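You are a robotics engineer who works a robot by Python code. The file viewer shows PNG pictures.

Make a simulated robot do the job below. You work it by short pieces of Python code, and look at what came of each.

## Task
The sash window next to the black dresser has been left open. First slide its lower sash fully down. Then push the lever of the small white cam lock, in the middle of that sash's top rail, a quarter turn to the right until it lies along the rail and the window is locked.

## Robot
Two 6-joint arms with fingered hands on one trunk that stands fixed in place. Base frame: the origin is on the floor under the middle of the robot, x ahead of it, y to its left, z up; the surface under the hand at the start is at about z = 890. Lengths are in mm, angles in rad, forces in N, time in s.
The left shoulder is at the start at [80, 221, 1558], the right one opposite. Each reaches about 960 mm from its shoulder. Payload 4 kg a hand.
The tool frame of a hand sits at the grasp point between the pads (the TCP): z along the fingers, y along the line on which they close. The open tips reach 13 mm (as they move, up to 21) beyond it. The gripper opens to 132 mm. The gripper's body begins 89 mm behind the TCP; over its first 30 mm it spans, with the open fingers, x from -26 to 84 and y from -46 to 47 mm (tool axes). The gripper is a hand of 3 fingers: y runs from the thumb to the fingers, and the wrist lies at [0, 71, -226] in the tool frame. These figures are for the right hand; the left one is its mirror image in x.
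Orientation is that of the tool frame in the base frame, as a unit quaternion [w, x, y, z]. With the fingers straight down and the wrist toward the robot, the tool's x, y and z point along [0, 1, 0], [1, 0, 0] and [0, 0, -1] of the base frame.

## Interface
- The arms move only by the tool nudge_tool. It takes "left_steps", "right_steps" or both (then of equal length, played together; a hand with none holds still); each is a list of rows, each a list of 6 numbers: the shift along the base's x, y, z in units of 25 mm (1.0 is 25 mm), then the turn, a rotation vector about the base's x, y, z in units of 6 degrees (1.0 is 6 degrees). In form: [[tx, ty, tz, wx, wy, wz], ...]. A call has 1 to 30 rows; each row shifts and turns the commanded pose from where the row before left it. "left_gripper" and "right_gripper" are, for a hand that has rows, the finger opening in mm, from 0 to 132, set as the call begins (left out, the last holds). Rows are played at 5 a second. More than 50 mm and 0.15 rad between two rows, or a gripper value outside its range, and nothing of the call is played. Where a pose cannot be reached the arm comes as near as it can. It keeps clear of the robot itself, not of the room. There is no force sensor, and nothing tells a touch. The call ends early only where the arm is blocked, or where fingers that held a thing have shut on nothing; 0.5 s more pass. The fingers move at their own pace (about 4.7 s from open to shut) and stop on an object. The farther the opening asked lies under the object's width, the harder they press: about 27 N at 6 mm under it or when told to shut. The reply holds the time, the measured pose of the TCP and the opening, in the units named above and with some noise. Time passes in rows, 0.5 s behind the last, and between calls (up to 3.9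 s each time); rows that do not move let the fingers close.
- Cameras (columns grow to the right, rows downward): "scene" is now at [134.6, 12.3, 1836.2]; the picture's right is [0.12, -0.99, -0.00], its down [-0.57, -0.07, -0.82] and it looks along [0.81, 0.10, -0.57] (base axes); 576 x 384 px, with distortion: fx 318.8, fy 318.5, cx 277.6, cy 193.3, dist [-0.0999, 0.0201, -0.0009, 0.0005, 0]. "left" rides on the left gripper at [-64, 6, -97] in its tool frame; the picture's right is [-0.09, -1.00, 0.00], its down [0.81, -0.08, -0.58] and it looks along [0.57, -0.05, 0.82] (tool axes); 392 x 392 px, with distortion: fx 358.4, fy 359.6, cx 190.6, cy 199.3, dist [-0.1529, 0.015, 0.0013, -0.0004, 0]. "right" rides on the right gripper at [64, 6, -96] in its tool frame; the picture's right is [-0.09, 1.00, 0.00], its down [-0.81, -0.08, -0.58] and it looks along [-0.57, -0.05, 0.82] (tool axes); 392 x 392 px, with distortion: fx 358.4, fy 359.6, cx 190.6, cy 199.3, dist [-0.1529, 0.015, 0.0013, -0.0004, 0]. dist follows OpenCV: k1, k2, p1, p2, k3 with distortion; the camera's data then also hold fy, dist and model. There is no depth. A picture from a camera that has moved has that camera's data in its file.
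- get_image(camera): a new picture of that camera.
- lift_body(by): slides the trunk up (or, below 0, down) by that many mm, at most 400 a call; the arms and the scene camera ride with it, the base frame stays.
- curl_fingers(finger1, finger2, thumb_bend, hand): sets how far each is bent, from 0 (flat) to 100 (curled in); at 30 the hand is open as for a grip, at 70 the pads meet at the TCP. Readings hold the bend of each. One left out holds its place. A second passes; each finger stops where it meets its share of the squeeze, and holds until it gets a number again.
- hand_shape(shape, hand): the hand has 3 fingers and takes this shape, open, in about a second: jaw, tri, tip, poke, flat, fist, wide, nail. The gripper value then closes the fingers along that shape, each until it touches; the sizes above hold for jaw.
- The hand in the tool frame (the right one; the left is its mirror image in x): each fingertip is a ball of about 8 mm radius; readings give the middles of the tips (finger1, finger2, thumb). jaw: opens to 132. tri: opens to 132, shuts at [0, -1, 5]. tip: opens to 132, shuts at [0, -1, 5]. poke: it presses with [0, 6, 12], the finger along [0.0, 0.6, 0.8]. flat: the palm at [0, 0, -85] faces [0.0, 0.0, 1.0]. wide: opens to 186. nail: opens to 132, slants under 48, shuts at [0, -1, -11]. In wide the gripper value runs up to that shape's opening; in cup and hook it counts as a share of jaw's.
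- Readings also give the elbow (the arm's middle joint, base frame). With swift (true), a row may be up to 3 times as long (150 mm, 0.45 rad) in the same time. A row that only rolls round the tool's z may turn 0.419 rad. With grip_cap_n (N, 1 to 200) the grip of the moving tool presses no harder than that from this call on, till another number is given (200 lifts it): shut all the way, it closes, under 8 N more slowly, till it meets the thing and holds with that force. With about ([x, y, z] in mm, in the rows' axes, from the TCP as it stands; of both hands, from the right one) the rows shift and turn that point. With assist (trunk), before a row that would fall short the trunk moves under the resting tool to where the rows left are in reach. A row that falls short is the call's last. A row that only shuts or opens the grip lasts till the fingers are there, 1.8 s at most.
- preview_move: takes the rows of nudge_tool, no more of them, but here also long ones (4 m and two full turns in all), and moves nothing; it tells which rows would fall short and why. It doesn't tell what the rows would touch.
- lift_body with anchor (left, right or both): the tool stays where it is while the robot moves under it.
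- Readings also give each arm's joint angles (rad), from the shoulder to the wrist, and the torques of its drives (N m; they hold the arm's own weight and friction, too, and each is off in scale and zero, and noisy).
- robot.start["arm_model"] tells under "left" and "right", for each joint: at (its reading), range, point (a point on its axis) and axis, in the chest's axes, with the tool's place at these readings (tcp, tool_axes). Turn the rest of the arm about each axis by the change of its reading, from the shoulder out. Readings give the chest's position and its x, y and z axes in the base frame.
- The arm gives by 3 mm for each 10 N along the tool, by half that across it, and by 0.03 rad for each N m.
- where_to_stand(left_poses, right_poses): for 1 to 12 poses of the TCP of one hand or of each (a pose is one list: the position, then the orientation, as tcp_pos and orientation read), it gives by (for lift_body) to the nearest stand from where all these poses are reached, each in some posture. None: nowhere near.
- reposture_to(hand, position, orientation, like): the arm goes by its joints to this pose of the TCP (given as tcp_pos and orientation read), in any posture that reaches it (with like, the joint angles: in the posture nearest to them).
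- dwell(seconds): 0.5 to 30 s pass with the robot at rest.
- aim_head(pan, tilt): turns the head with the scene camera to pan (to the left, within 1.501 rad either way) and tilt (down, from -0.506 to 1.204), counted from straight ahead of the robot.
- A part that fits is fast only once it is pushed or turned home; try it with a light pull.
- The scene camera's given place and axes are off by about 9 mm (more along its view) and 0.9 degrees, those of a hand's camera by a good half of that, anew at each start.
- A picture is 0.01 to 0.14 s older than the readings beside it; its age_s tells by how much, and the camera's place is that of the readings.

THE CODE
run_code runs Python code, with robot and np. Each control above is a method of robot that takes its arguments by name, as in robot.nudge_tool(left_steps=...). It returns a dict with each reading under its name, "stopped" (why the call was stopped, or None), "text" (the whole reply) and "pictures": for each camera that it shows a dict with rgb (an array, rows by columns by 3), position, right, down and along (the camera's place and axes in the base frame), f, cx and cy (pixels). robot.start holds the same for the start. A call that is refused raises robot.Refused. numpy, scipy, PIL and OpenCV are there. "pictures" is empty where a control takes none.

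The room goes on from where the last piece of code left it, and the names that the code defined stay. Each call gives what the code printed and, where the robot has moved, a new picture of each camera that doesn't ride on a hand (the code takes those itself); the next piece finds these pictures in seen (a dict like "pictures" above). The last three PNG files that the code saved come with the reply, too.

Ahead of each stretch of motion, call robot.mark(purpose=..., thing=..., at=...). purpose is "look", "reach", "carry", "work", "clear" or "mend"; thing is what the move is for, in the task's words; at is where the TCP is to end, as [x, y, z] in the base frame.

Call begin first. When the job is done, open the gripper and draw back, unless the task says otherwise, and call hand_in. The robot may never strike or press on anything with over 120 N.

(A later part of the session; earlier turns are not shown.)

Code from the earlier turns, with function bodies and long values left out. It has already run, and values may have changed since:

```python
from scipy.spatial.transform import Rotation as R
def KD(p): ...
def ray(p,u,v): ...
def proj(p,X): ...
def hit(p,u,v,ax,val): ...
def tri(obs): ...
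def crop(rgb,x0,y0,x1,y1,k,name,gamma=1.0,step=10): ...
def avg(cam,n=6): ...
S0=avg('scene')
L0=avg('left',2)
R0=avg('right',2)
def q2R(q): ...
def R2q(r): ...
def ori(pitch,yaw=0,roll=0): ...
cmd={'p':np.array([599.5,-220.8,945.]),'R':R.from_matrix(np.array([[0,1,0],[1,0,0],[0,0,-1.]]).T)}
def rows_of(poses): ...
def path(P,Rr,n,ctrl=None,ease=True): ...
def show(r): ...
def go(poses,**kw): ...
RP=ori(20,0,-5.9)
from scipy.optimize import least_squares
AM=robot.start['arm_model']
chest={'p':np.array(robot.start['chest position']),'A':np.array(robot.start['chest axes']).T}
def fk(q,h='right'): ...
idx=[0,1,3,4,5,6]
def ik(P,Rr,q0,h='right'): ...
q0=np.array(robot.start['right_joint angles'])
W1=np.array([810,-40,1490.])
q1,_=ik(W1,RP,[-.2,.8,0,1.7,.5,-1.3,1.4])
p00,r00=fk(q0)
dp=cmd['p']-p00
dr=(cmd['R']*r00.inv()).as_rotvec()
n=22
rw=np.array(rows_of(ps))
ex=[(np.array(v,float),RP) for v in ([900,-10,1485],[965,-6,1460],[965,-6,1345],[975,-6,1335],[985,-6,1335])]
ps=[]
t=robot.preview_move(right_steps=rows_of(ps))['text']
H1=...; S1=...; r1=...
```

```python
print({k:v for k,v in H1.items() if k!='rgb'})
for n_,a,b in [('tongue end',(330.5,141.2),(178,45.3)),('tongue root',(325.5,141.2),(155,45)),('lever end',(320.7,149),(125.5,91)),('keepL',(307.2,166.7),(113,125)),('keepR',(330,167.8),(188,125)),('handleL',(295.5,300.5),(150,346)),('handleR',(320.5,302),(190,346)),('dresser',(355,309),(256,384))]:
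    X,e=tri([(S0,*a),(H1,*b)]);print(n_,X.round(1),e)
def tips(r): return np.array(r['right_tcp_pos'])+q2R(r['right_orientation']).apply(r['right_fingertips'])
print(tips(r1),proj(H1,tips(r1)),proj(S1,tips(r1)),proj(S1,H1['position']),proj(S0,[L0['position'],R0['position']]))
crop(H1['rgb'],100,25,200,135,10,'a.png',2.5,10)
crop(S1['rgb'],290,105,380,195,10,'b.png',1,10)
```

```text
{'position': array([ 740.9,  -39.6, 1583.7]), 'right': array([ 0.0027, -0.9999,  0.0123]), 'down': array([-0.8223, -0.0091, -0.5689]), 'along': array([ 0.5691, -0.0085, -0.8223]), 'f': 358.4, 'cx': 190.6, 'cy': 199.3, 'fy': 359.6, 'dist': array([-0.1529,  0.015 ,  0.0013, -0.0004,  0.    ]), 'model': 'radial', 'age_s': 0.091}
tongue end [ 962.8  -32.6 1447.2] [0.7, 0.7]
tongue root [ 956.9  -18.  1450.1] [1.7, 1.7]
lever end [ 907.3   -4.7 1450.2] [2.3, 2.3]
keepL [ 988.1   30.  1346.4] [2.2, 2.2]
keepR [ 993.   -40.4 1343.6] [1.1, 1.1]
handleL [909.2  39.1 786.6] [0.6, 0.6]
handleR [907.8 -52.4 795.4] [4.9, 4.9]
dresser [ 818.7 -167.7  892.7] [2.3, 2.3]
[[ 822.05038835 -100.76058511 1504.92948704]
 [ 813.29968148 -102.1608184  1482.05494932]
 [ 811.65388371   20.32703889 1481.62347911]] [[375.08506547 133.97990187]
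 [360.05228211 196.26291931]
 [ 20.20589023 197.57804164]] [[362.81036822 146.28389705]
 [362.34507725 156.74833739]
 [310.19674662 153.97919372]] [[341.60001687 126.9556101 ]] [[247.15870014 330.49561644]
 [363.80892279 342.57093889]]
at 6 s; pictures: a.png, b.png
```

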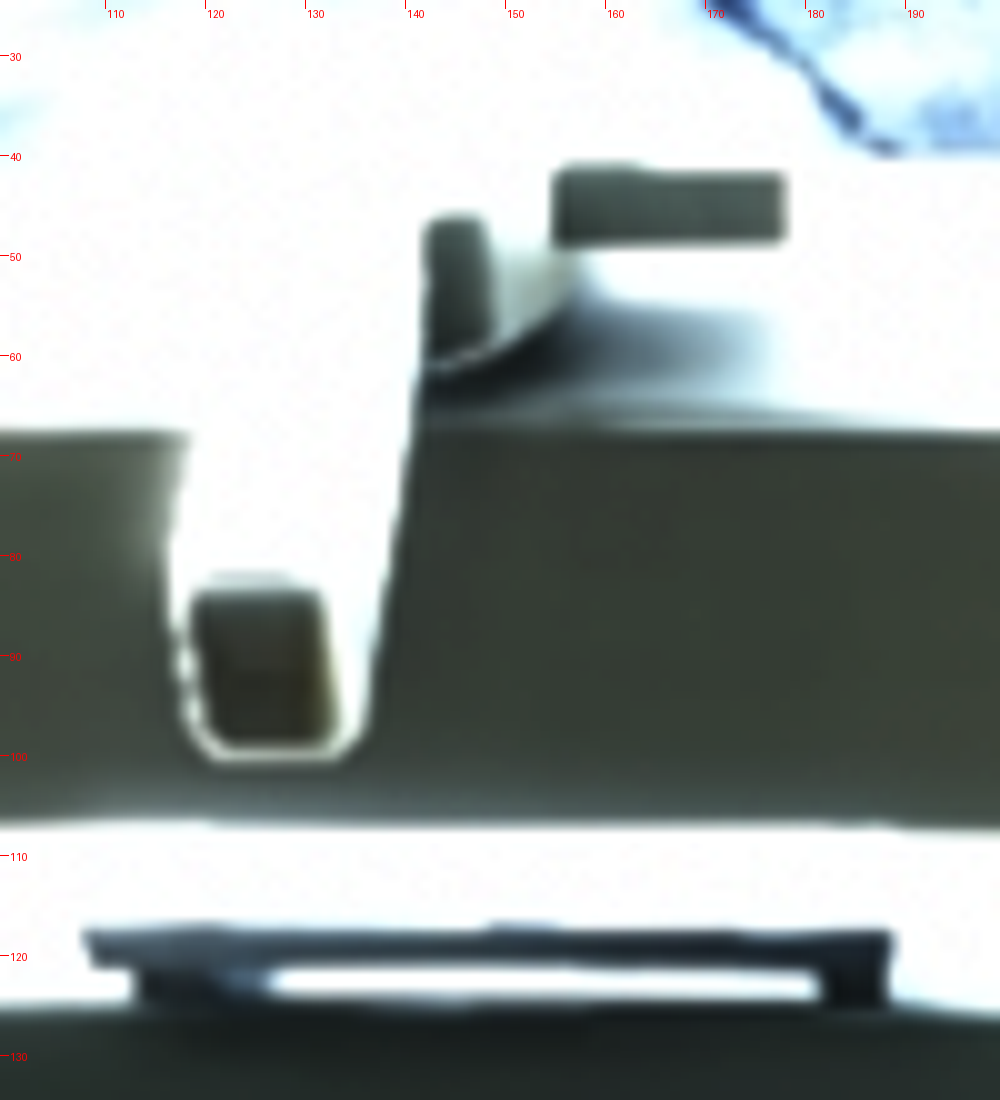

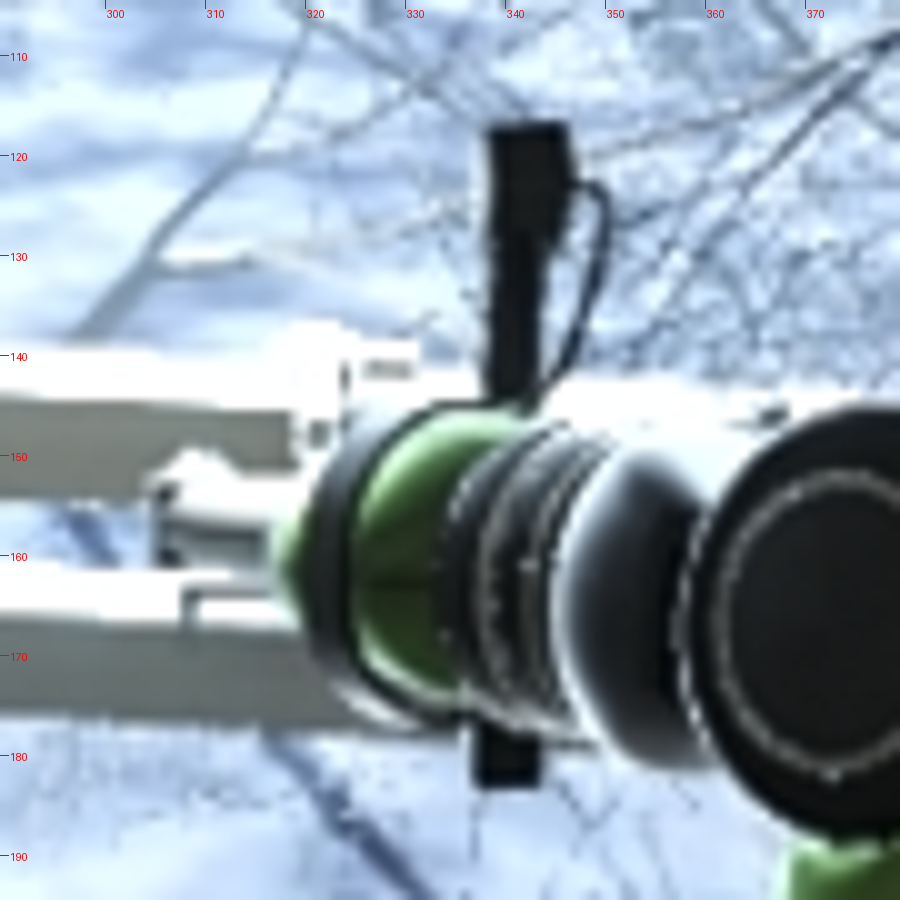

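```python
r=go(path([900,-12,1484],RP,6))
H2=avg('right');S2=avg('scene');r2=r
crop(H2['rgb'],0,0,392,392,3,'a.png',2.0,20)
```

```text
stopped None
time 7.7
right_tcp_pos [900.0, -12.3, 1482.9]
right_orientation [0.031, 0.819, 0.043, 0.571]
right_gripper_width 105.1
right_bend [38.0, 38.0, 38.0]
right_fingertips [[12.3, 61.6, 5.5], [-12.2, 60.4, 5.2], [-0.2, -61.5, 3.6]]
right_joint angles [-0.225, 0.972, 0.0, 1.286, 0.543, -1.127, 1.29]
right_joint torques [2.37, 24.19, -0.97, 5.32, 0.41, 0.96, -0.18]
right_elbow [399.8, -146.0, 1380.2]
chest position [5.6, 0.7, 1561.8]
cmd [ 900.  -12. 1484.] err [ 0.  -0.3 -1.1] rot err deg [-0.2   0.23 -0.03]
at 8 s; pictures: scene, a.png
```

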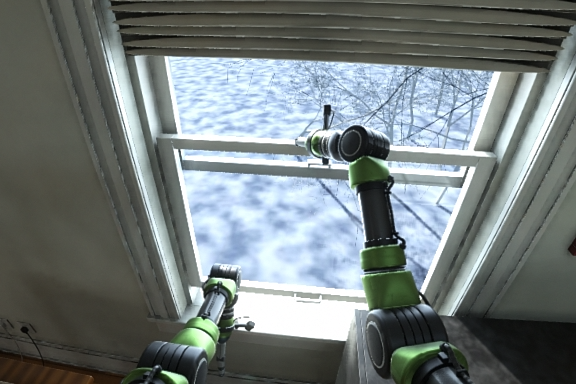

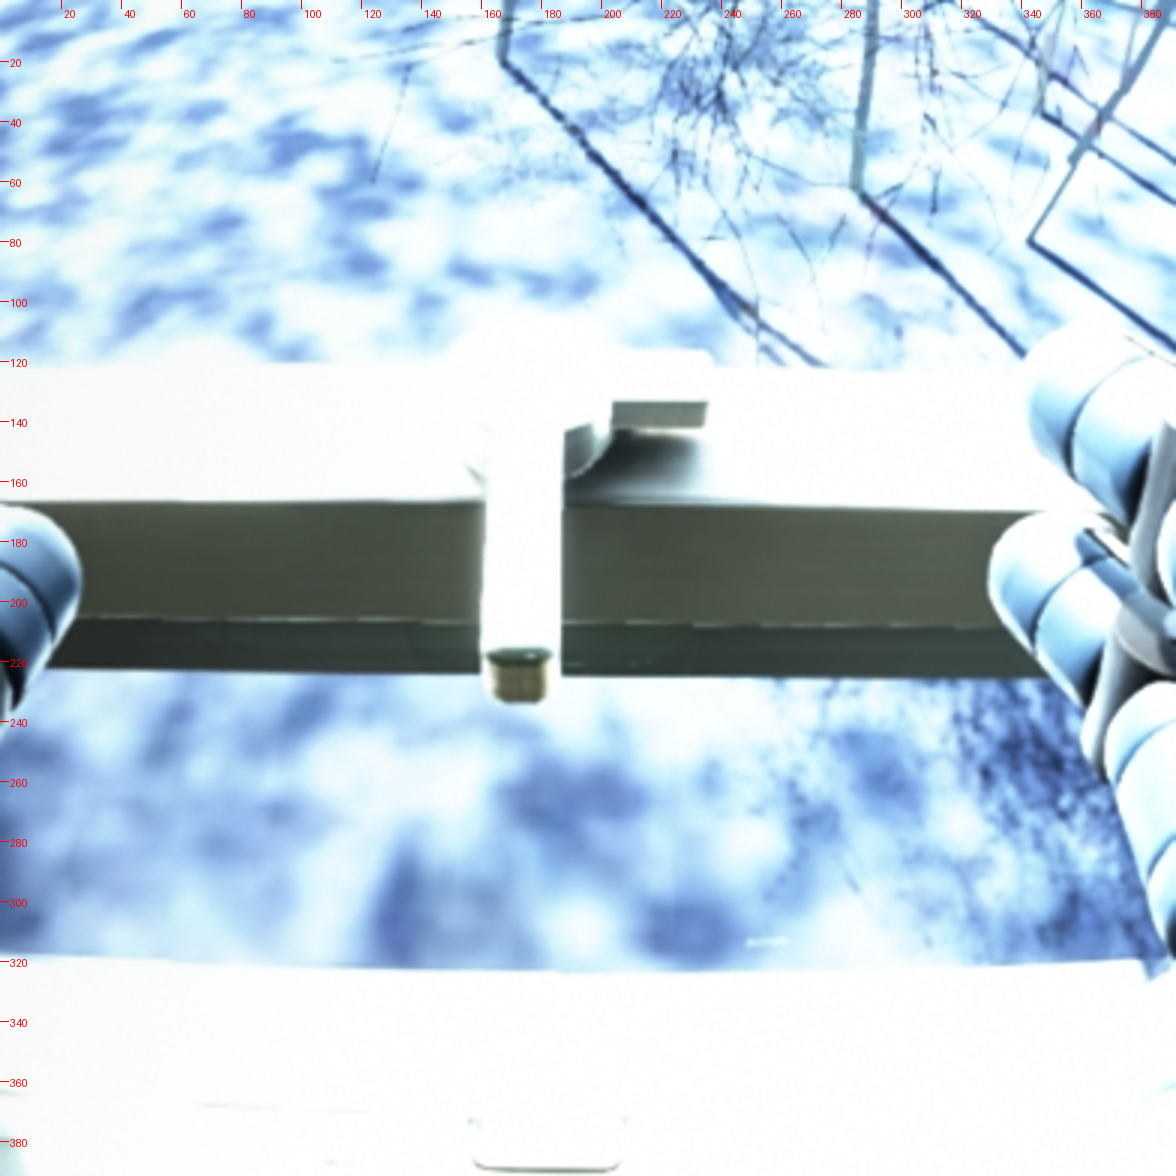

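```python
print({k:v for k,v in H2.items() if k in('position','along','right')})
for n_,a,b in [('tongue end top',(178,41.7),(235.5,133.3)),('tongue end bot',(178,48.8),(234,142.3)),('tongue root top',(155,41),(203.5,133)),('lever end top',(125,83),(172.5,218)),('lever end bot',(127,99),(172.5,233.5)),('handle',(170,346.5),(182,389.5))]:
    X,e=tri([(H1,*a),(H2,*b)]);print(n_,X.round(1),e)
def line_xz(obs):
    A=[];b=[]
    for p,u,v in obs:
        o,d=ray(p,u,v);nn=np.array([-d[2],d[0]]);nn/=np.linalg.norm(nn);A.append(nn);b.append(nn@o[[0,2]])
    return np.linalg.lstsq(np.array(A),np.array(b),rcond=None)[0].round(1)
print('front top',line_xz([(H1,190,67.7),(H2,250,167.7)]))
print('front bot',line_xz([(H1,190,107),(H2,250,208)]))
print('back top',line_xz([(H1,195,40.5),(H2,255,121.5)]))
print('upper bot',line_xz([(H1,190,152.3),(H2,230,225)]))
print(hit(H1,150,125,0,985),hit(H1,150,152,0,985))
print(tips(r2))
crop(H2['rgb'],140,95,260,245,7,'a.png',4,10)
```

```text
{'position': array([ 828.9,  -11.7, 1577. ]), 'right': array([ 0.0028, -0.9999,  0.01  ]), 'along': array([ 0.5696, -0.0066, -0.8219])}
tongue end top [ 946.1  -32.9 1460.7] [0.2, 0.2]
tongue end bot [ 944.8  -32.7 1456.3] [0.1, 0.1]
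tongue root top [ 945.4  -18.3 1461.4] [0.1, 0.1]
lever end top [ 898.2   -5.8 1464.7] [0.2, 0.2]
lever end bot [ 897.7   -5.6 1454.2] [0.1, 0.1]
handle [910.2  -3.1 778.2] [1.2, 1.2]
front top [ 937.1 1447.4]
front bot [ 934.7 1416.7]
back top [ 966.8 1449.2]
upper bot [ 984.6 1314.5]
[ 985.           -4.09491328 1351.22695918] [ 9.85000000e+02 -1.22317509e+00  1.31403388e+03]
[[ 911.55038835  -72.26058511 1498.62948704]
 [ 902.79968148  -73.6608184  1475.75494932]
 [ 901.15388371   48.82703889 1475.32347911]]
at 8 s; pictures: a.png
```

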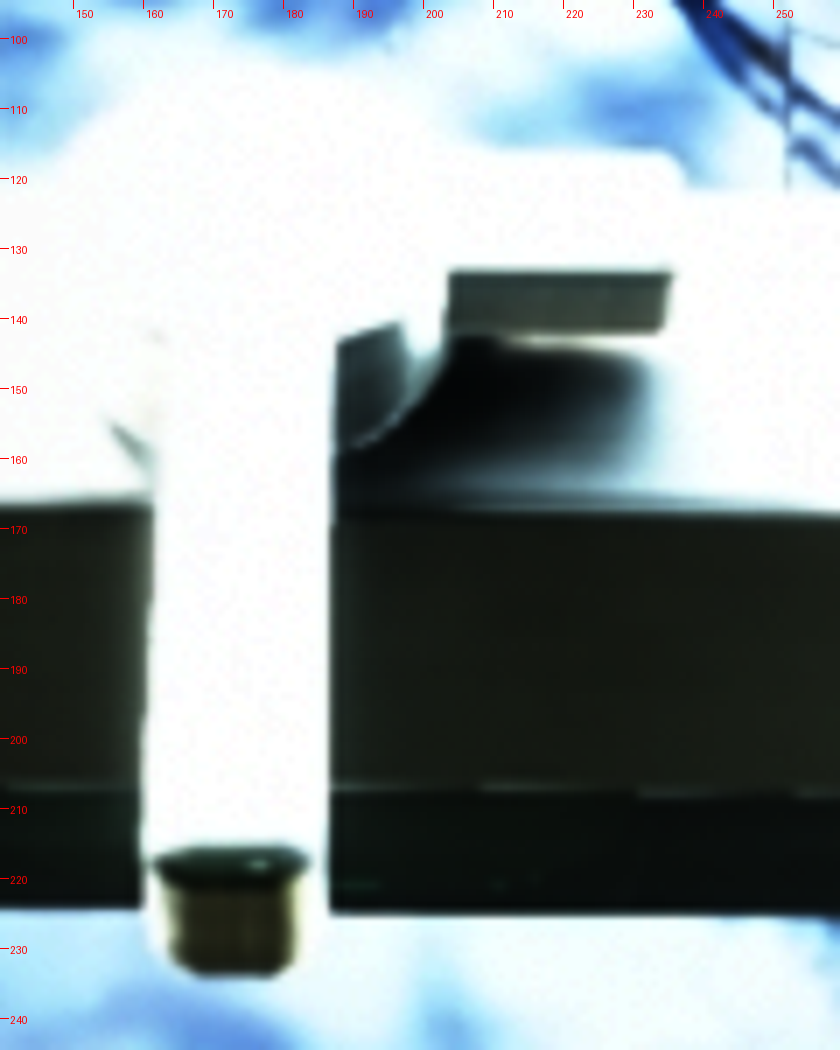

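```python
ps=path([951,-10,1467],RP,7,ctrl=[948,-10,1484])
ps+=[(np.array([951,-10,z]),RP) for z in (1464,1461,1458,1455,1452.)]
r=go(ps)
H3=avg('right');S3=avg('scene');r3=r
print(tips(r))
crop(H3['rgb'],0,0,392,392,3,'a.png',2.0,20)
crop(np.vstack([S2['rgb'][120:180],S3['rgb'][120:180]]),220,0,340,120,8,'b.png',1,10)
```

```text
stopped None
time 10.6
right_tcp_pos [949.9, -10.4, 1456.9]
right_orientation [0.025, 0.816, 0.036, 0.576]
right_gripper_width 105.0
right_bend [38.0, 38.0, 39.0]
right_fingertips [[12.3, 61.6, 5.5], [-12.2, 60.4, 5.2], [0.1, -60.3, 4.5]]
right_joint angles [-0.209, 1.079, 0.0, 0.963, 0.639, -0.937, 1.138]
right_joint torques [2.21, 16.92, -0.75, 1.41, -0.09, -1.03, 0.32]
right_elbow [420.5, -150.2, 1416.1]
chest position [4.4, 0.6, 1562.5]
cmd [ 951.  -10. 1452.] err [-1.1 -0.4  4.9] rot err deg [ 0.84 -0.43 -0.26]
[[ 961.03102547  -70.68215812 1471.67368214]
 [ 952.54021758  -71.63295553 1448.67841815]
 [ 952.36658186   49.68000826 1450.52359185]]
at 11 s; pictures: scene, a.png, b.png
```

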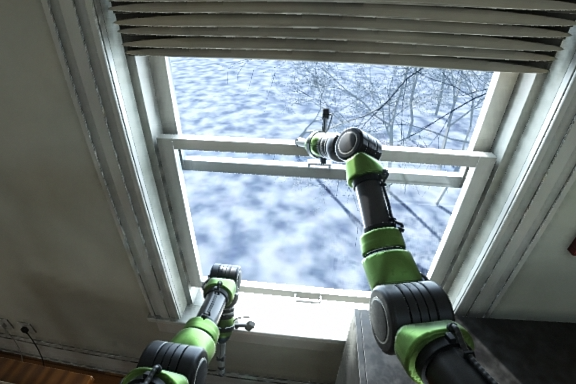

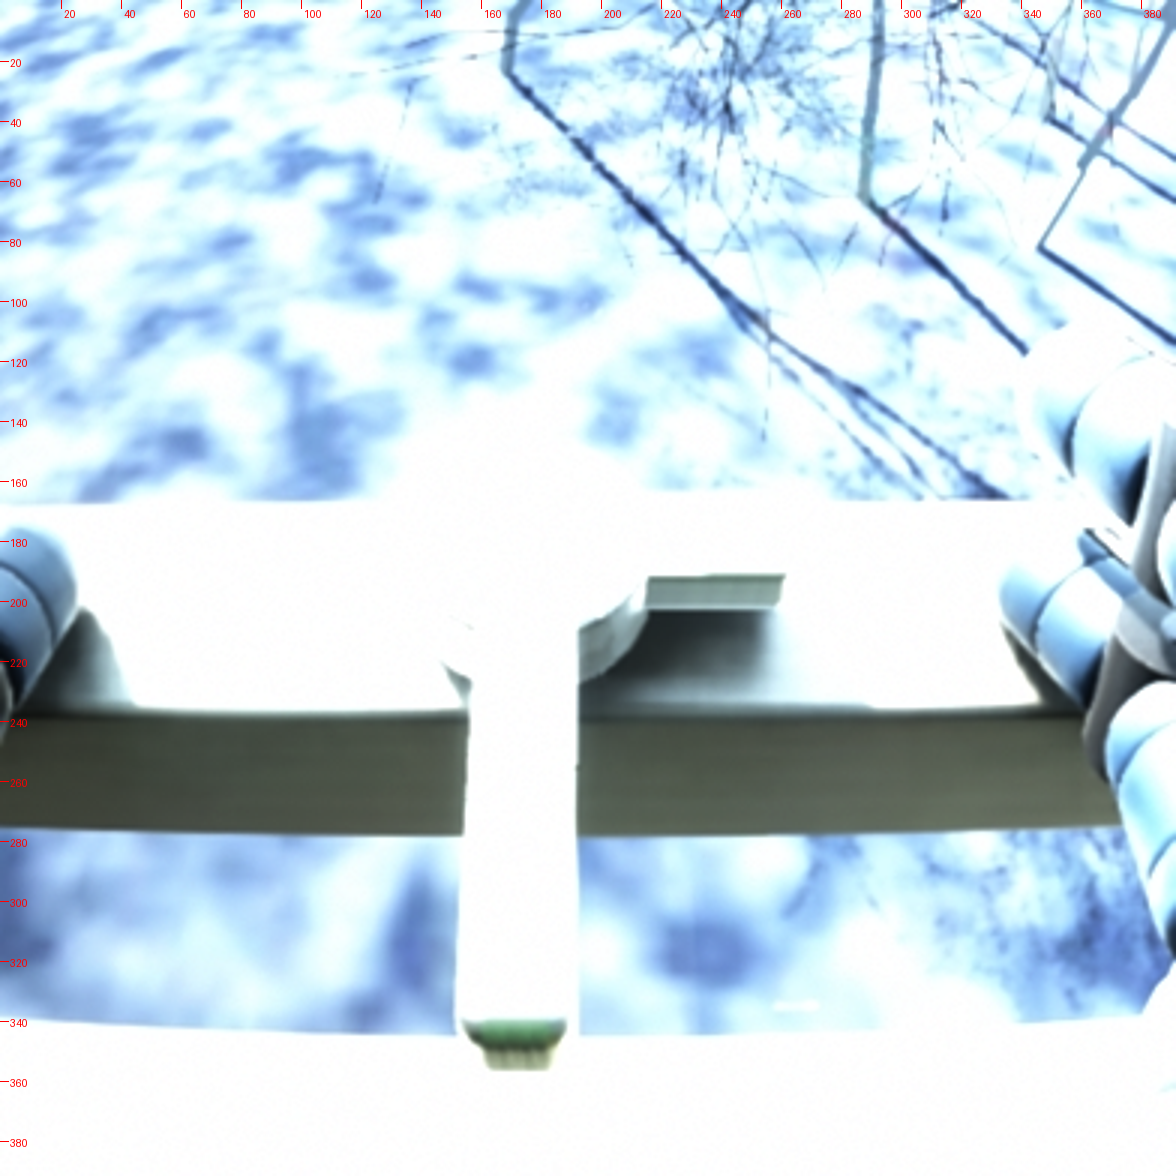

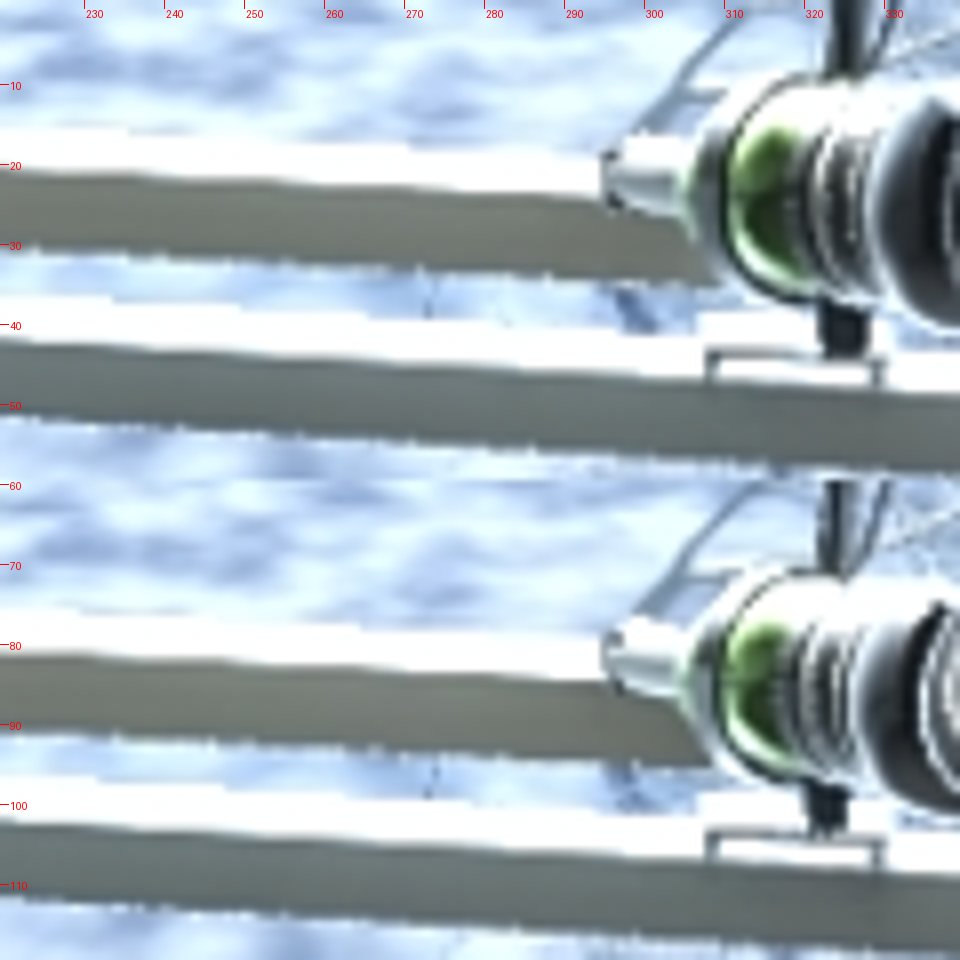

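```python
for n_,a,b,c in [('tongue end top',(178,41.7),(235.5,133.3),(261,191.2)),('tongue end bot',(178,48.8),(234,142.3),(259,202.5)),('lever end bot',(127,99),(172.5,233.5),(172,356))]:
    X,e=tri([(H1,*a),(H2,*b),(H3,*c)]);print(n_,X.round(1),e)
print('front top',line_xz([(H1,190,67.7),(H2,250,167.7),(H3,300,238)]))
robot.mark(purpose='work',thing="lower sash",at=[951,-10,1365])
ps=[(np.array([951,-10,z]),RP) for z in np.linspace(1452,1412,9)[1:]]
r=go(ps)
H4=avg('right');S4=avg('scene');r4=r
print(tips(r))
crop(H4['rgb'],0,0,392,392,2,'a.png',2.0,20)
crop(np.vstack([S3['rgb'][120:190],S4['rgb'][120:190]]),150,0,340,140,6,'b.png',1,10)
```

```text
tongue end top [ 947.8  -33.1 1459.6] [0.5, 0.4, 0.4]
tongue end bot [ 946.6  -32.9 1455.1] [0.3, 0.5, 0.5]
lever end bot [ 900.1   -5.5 1451.7] [0.7, 0.9, 0.9]
front top [ 938.7 1446.1]
stopped None
time 12.9
right_tcp_pos [949.3, -8.4, 1417.4]
right_orientation [0.027, 0.817, 0.04, 0.575]
right_gripper_width 96.8
right_bend [42.0, 42.0, 41.0]
right_fingertips [[11.8, 54.1, 5.9], [-12.2, 55.9, 6.0], [-0.8, -54.6, 5.4]]
right_joint angles [-0.211, 1.026, 0.0, 0.949, 0.667, -0.888, 1.084]
right_joint torques [2.51, 17.72, -1.15, 1.35, -0.11, -0.75, 0.52]
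right_elbow [412.6, -150.0, 1397.7]
chest position [4.1, 0.9, 1562.5]
cmd [ 951.  -10. 1412.] err [-1.7  1.6  5.4] rot err deg [ 0.38 -0.27 -0.02]
[[ 960.67193963  -61.09988065 1431.33777487]
 [ 952.76753828  -65.20412727 1408.97875881]
 [ 952.24181038   45.87885027 1409.90919463]]
at 13 s; pictures: scene, a.png, b.png
```

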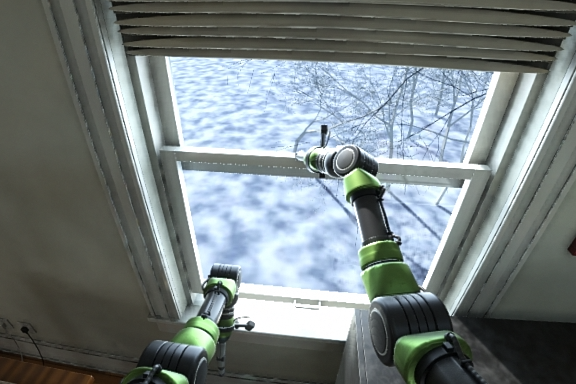

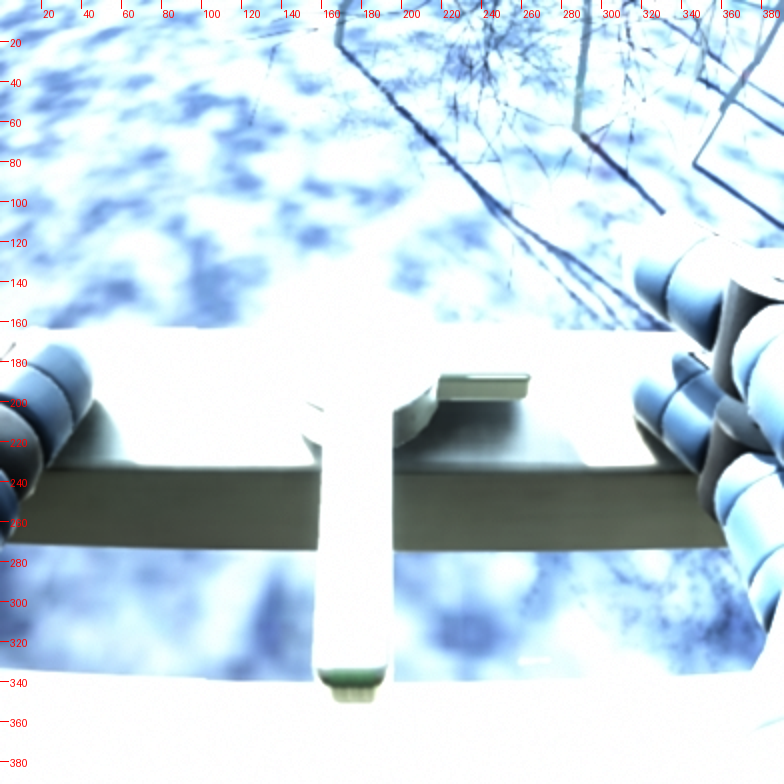

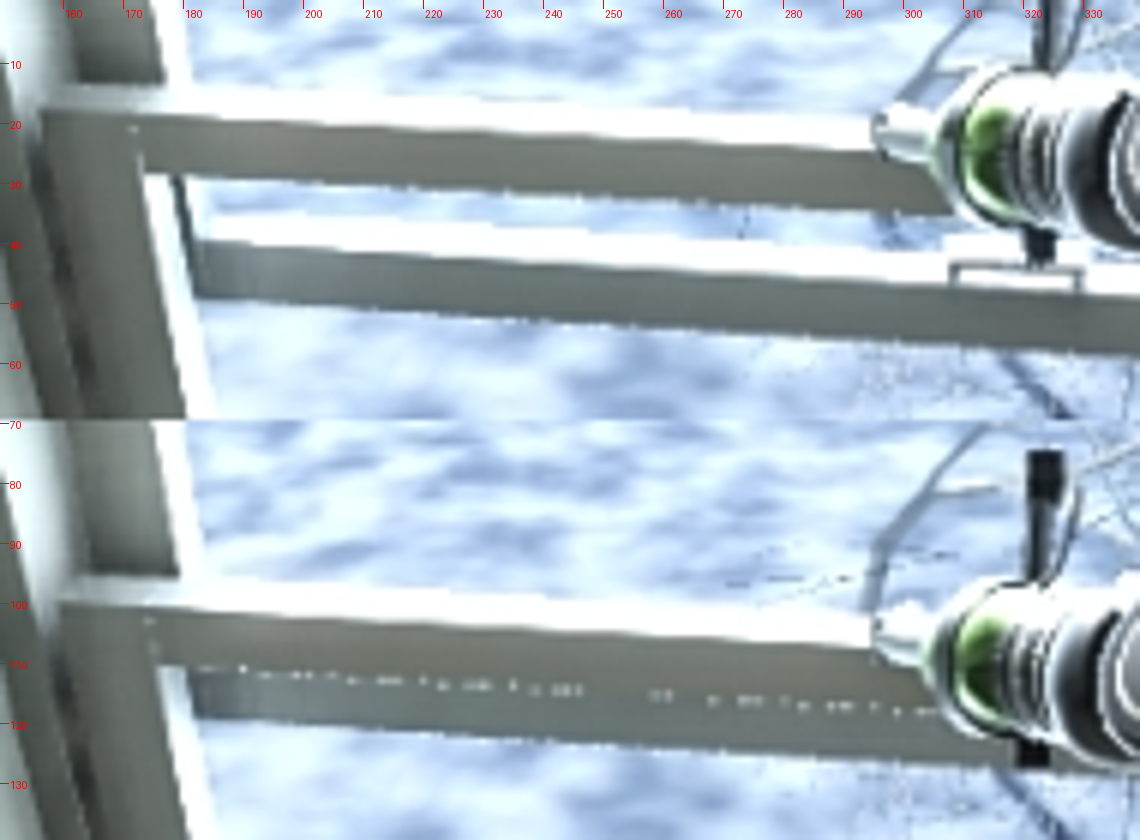

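```python
ps=[(np.array([951,-10,z]),RP) for z in (1407,1401,1395,1389,1383,1377,1372,1368,1364,1361,1358,1355.)]
r=go(ps)
H5=avg('right');S5=avg('scene');r5=r
print(tips(r))
crop(H5['rgb'],0,0,392,392,3,'a.png',2.0,20)
crop(np.vstack([S0['rgb'][120:190],S5['rgb'][120:190]]),150,0,340,140,6,'b.png',1,10)
crop(S5['rgb'],130,260,480,370,4,'c.png',1.0)
```

```text
stopped None
time 15.8
right_tcp_pos [949.3, -11.2, 1360.3]
right_orientation [0.025, 0.817, 0.037, 0.575]
right_gripper_width 103.4
right_bend [39.0, 39.0, 39.0]
right_fingertips [[12.4, 59.0, 6.3], [-12.5, 58.9, 6.3], [-0.3, -56.7, 5.1]]
right_joint angles [-0.208, 0.976, 0.0, 0.881, 0.74, -0.799, 0.981]
right_joint torques [-0.62, 17.48, -0.91, 1.7, 0.14, -0.86, 0.25]
right_elbow [404.0, -151.1, 1382.6]
chest position [3.9, -0.0, 1563.7]
cmd [ 951.  -10. 1355.] err [-1.7 -1.2  5.3] rot err deg [ 0.77 -0.27 -0.17]
[[ 961.26818744  -68.84796482 1374.71959228]
 [ 952.89653277  -70.9694029  1351.36504458]
 [ 952.20214697   45.25581437 1353.56883617]]
at 16 s; pictures: scene, a.png, b.png, c.png
```

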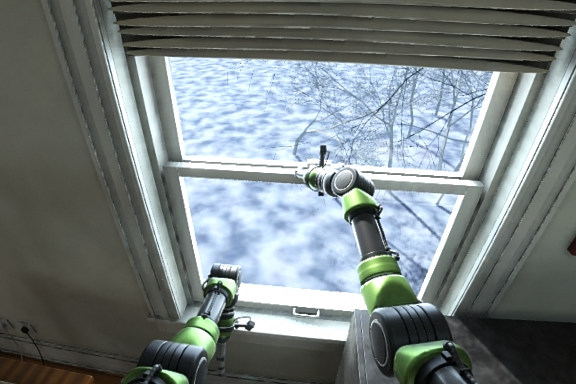

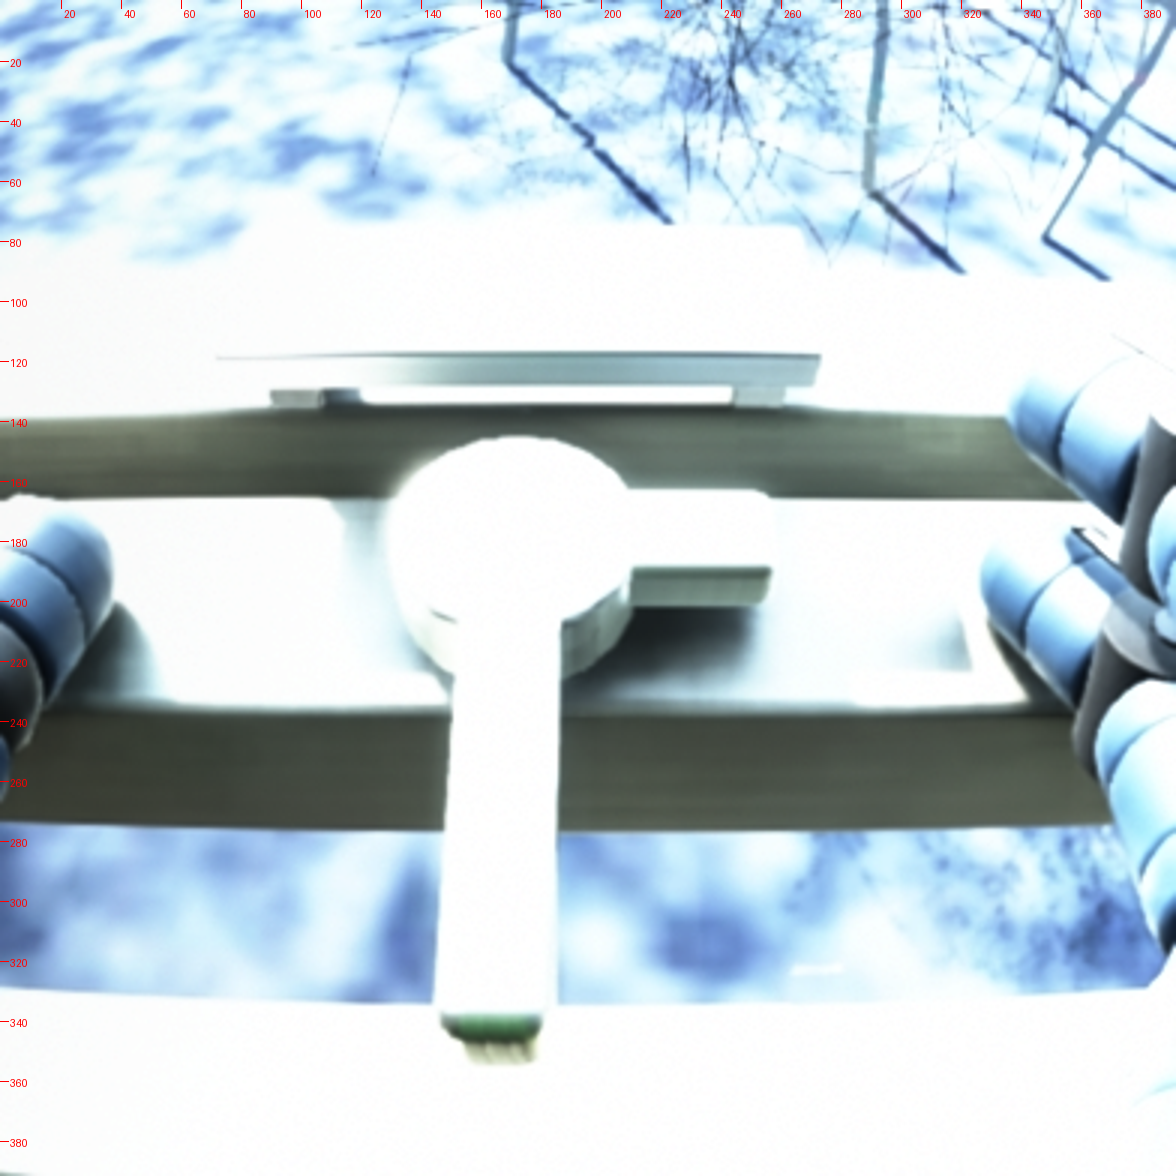

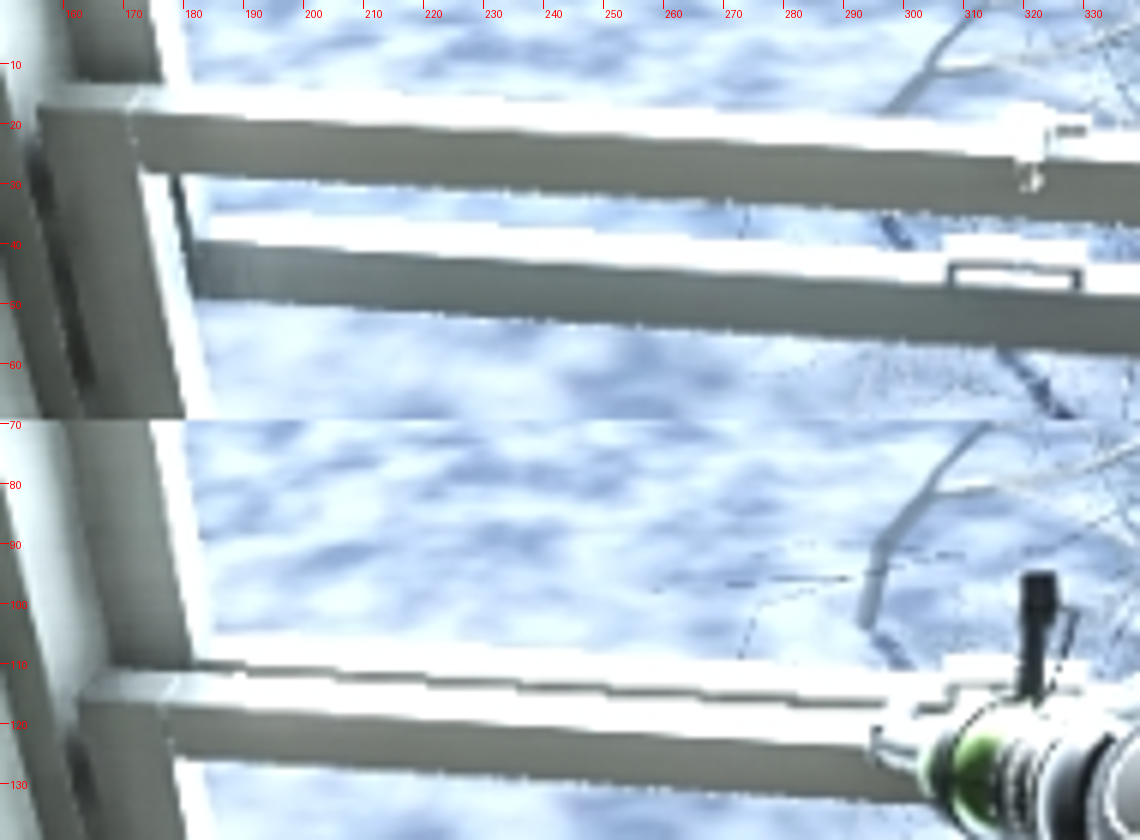

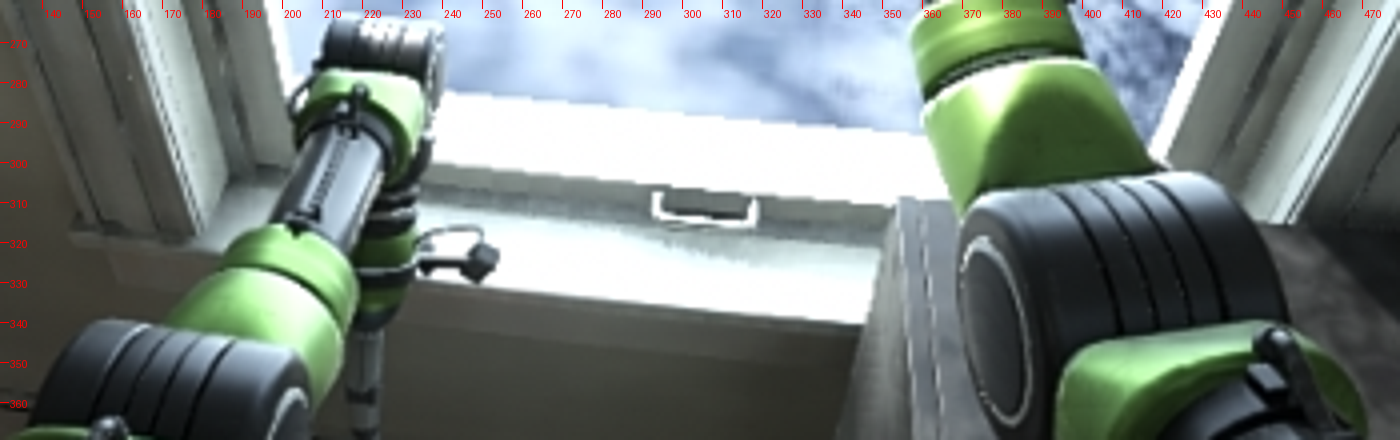

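```python
for n_,a,b in [('keeper roof R top',(189,117.5),(273.3,117.7)),('keeper roof L top',(108,117.3),(72,118.5)),('keeper leg L bot',(113,125),(91,135)),('keeper leg R bot',(188,125),(261,135))]:
    X,e=tri([(H1,*a),(H5,*b)]);print(n_,X.round(1),e)
print('upper top front',line_xz([(H1,210,126),(H5,300,137)]))
print('keeper roof bottom',line_xz([(H1,160,121),(H5,200,128)]))
print('lower front top',hit(H5,300,237.5,0,938.7),'back',hit(H5,280,166,2,1349))
print('tongue',hit(H5,256.7,188.6,0,947.8),hit(H5,254.5,201,0,947.8))
crop(S5['rgb'],160,280,260,335,10,'a.png',1.0)
crop(H5['rgb'],60,100,290,250,5,'b.png',2.0)
```

```text
keeper roof R top [ 966.2  -40.2 1377.1] [0.7, 0.7]
keeper roof L top [ 990.2   35.4 1355.6] [0.4, 0.4]
keeper leg L bot [1012.9   38.6 1323.8] [0.6, 0.6]
keeper leg R bot [ 973.1  -39.3 1362.2] [0.5, 0.5]
upper top front [ 944.6 1389.2]
keeper roof bottom [ 856.  1476.5]
lower front top [ 938.7         -51.28561715 1347.06246022] back [ 969.06627746  -48.24744322 1349.        ]
tongue [ 947.8         -34.79577472 1362.85316955] [ 947.8         -35.0603554  1355.95125015]
at 16 s; pictures: a.png, b.png
```

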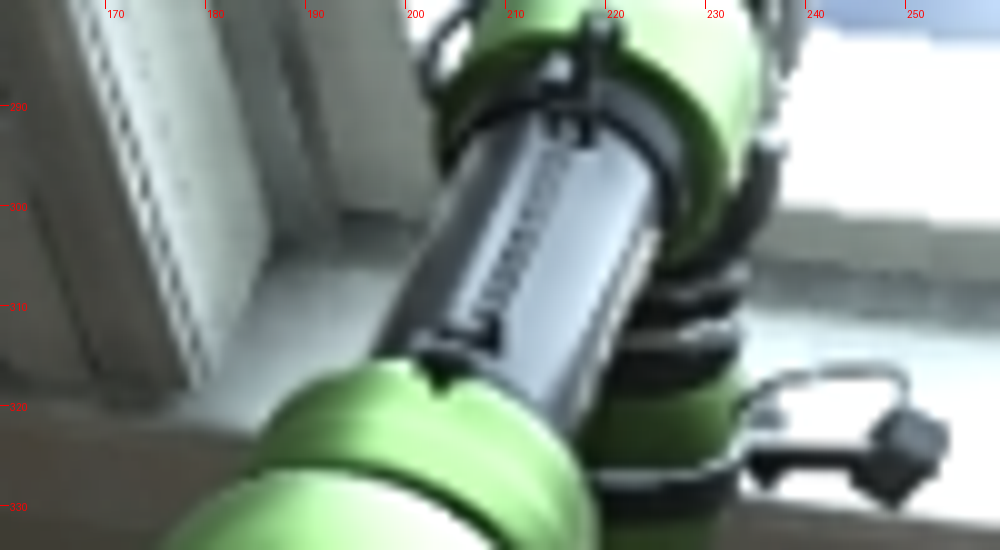

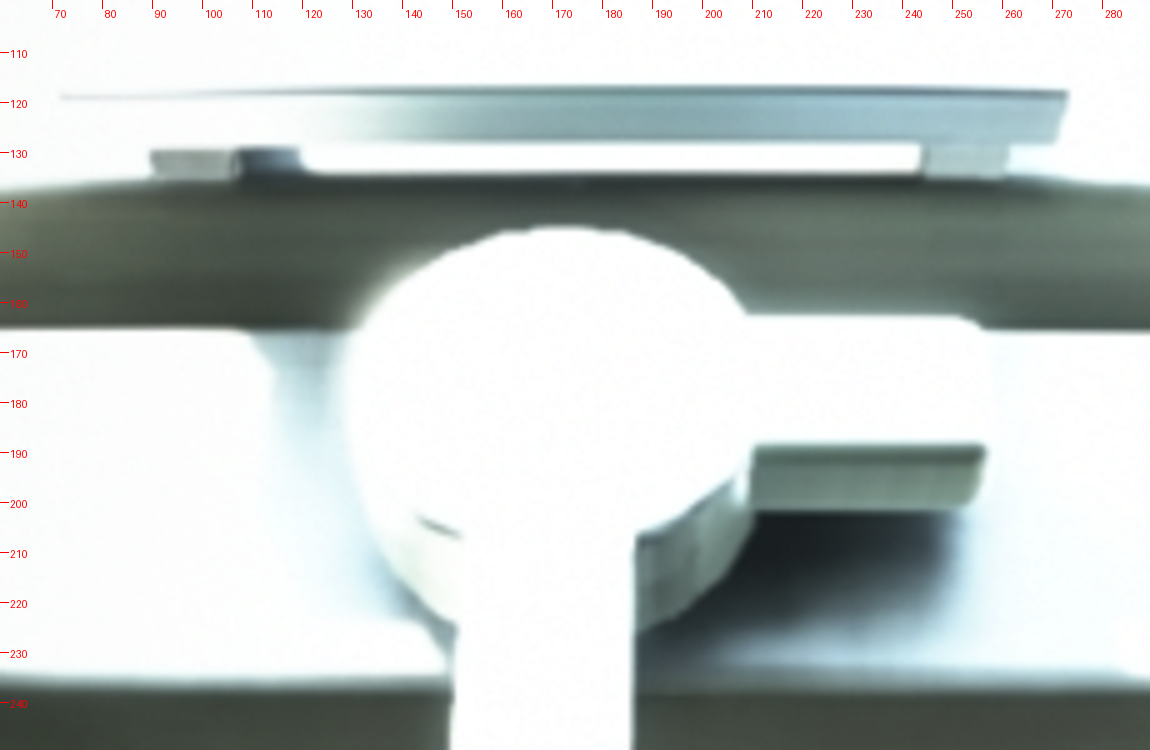

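```python
robot.mark(purpose='work',thing="lower sash",at=[951,-10,1350])
ps=[(np.array([951,-10,z]),RP) for z in (1352,1349.5,1347,1345.)]
r=go(ps)
H6=avg('right');S6=avg('scene');r6=r
print(tips(r))
crop(np.vstack([H5['rgb'][100:290],H6['rgb'][100:290]]),0,0,392,380,3,'a.png',2.0,20)
crop(np.vstack([S5['rgb'][280:335],S6['rgb'][280:335]]),160,0,360,110,6,'b.png',1,10)
```

```text
stopped None
time 16.9
right_tcp_pos [951.0, -10.8, 1356.7]
right_orientation [0.026, 0.813, 0.038, 0.58]
right_gripper_width 102.9
right_bend [39.0, 39.0, 40.0]
right_fingertips [[12.4, 59.0, 6.3], [-12.5, 58.9, 6.3], [-0.3, -56.7, 5.1]]
right_joint angles [-0.208, 0.974, 0.0, 0.866, 0.759, -0.78, 0.955]
right_joint torques [0.25, 10.03, -1.12, -2.86, -0.04, -2.27, 1.06]
right_elbow [403.5, -150.9, 1374.4]
chest position [1.7, 0.2, 1561.2]
cmd [ 951.  -10. 1345.] err [ 0.  -0.8 11.7] rot err deg [ 0.62 -1.   -0.11]
[[ 962.841088    -68.39760298 1371.42259375]
 [ 954.77115656  -70.58870293 1347.9684835 ]
 [ 953.93083536   45.64107569 1349.85856893]]
at 17 s; pictures: scene, a.png, b.png
```

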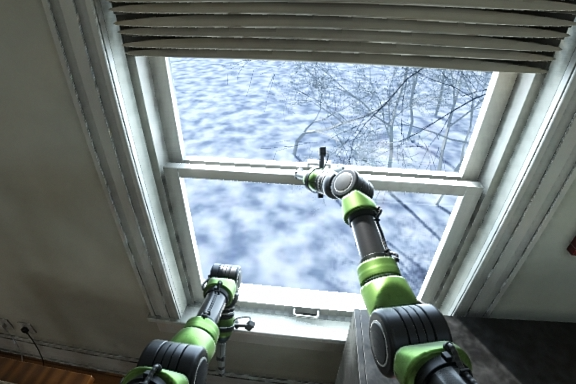

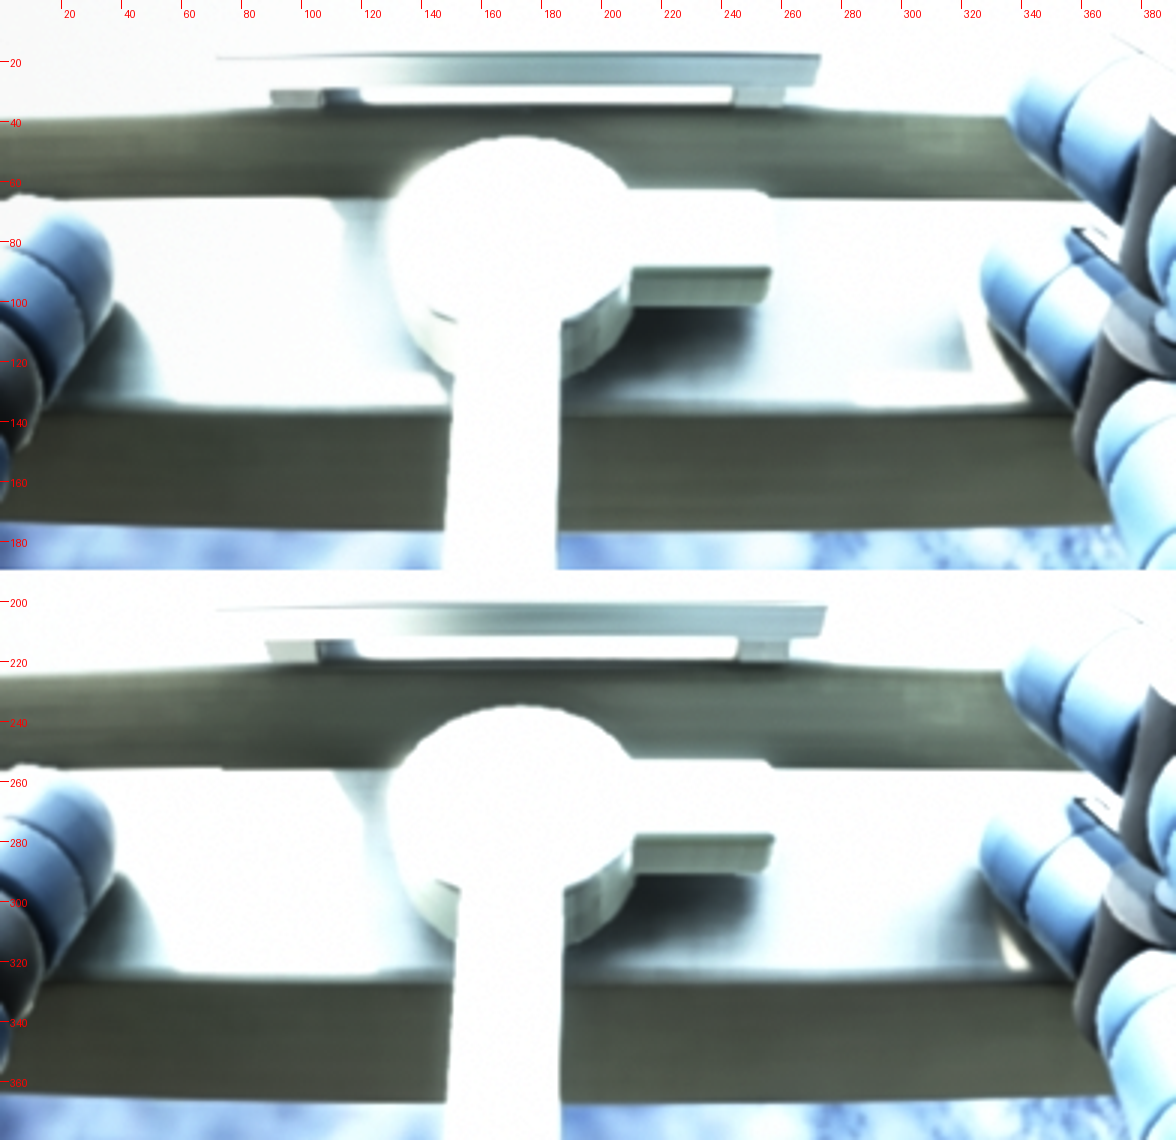

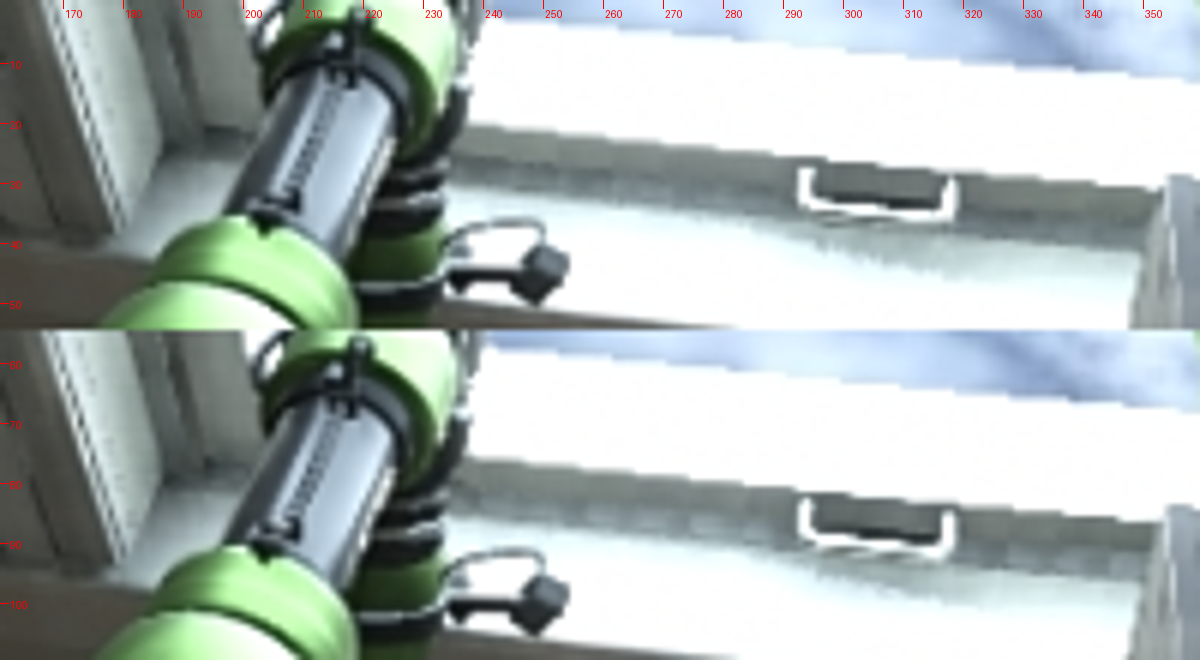

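```python
ps=[(np.array([951,-10,z]),RP) for z in (1341.5,1338,1335,1332.)]
r=go(ps)
H7=avg('right');S7=avg('scene');r7=r
print(tips(r))
crop(np.vstack([H6['rgb'][100:290],H7['rgb'][100:290]]),0,0,392,380,3,'a.png',2.0,20)
for H in (H5,H6,H7):
    g=H['rgb'][:,280:300].mean((1,2));th=215
    e=[round(i+(th-g[i])/(g[i+1]-g[i]),1) for i in range(105,290) if (g[i]-th)*(g[i+1]-th)<0];print(e)
```

```text
stopped None
time 18.0
right_tcp_pos [950.7, -10.3, 1356.3]
right_orientation [0.024, 0.807, 0.036, 0.589]
right_gripper_width 102.6
right_bend [39.0, 39.0, 40.0]
right_fingertips [[12.4, 59.0, 6.3], [-11.7, 60.1, 5.4], [0.4, -56.0, 4.2]]
right_joint angles [-0.208, 0.974, 0.0, 0.846, 0.787, -0.752, 0.913]
right_joint torques [-0.03, -5.08, -1.15, -11.65, -0.48, -5.11, 2.71]
right_elbow [406.2, -153.4, 1380.7]
chest position [-0.9, -0.4, 1563.3]
cmd [ 951.  -10. 1332.] err [-0.3 -0.3 24.3] rot err deg [ 0.96 -2.24 -0.11]
[[ 962.22429938  -67.98496323 1370.93166227]
 [ 954.0833671   -71.16572384 1348.42748525]
 [ 953.15071907   45.54031551 1350.85453031]]
[np.float64(137.1), np.float64(166.1), np.float64(235.8), np.float64(276.9)]
[np.float64(132.0), np.float64(166.1), np.float64(234.1), np.float64(277.5)]
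[np.float64(132.6), np.float64(166.1), np.float64(233.4), np.float64(278.4)]
at 18 s; pictures: scene, a.png
```

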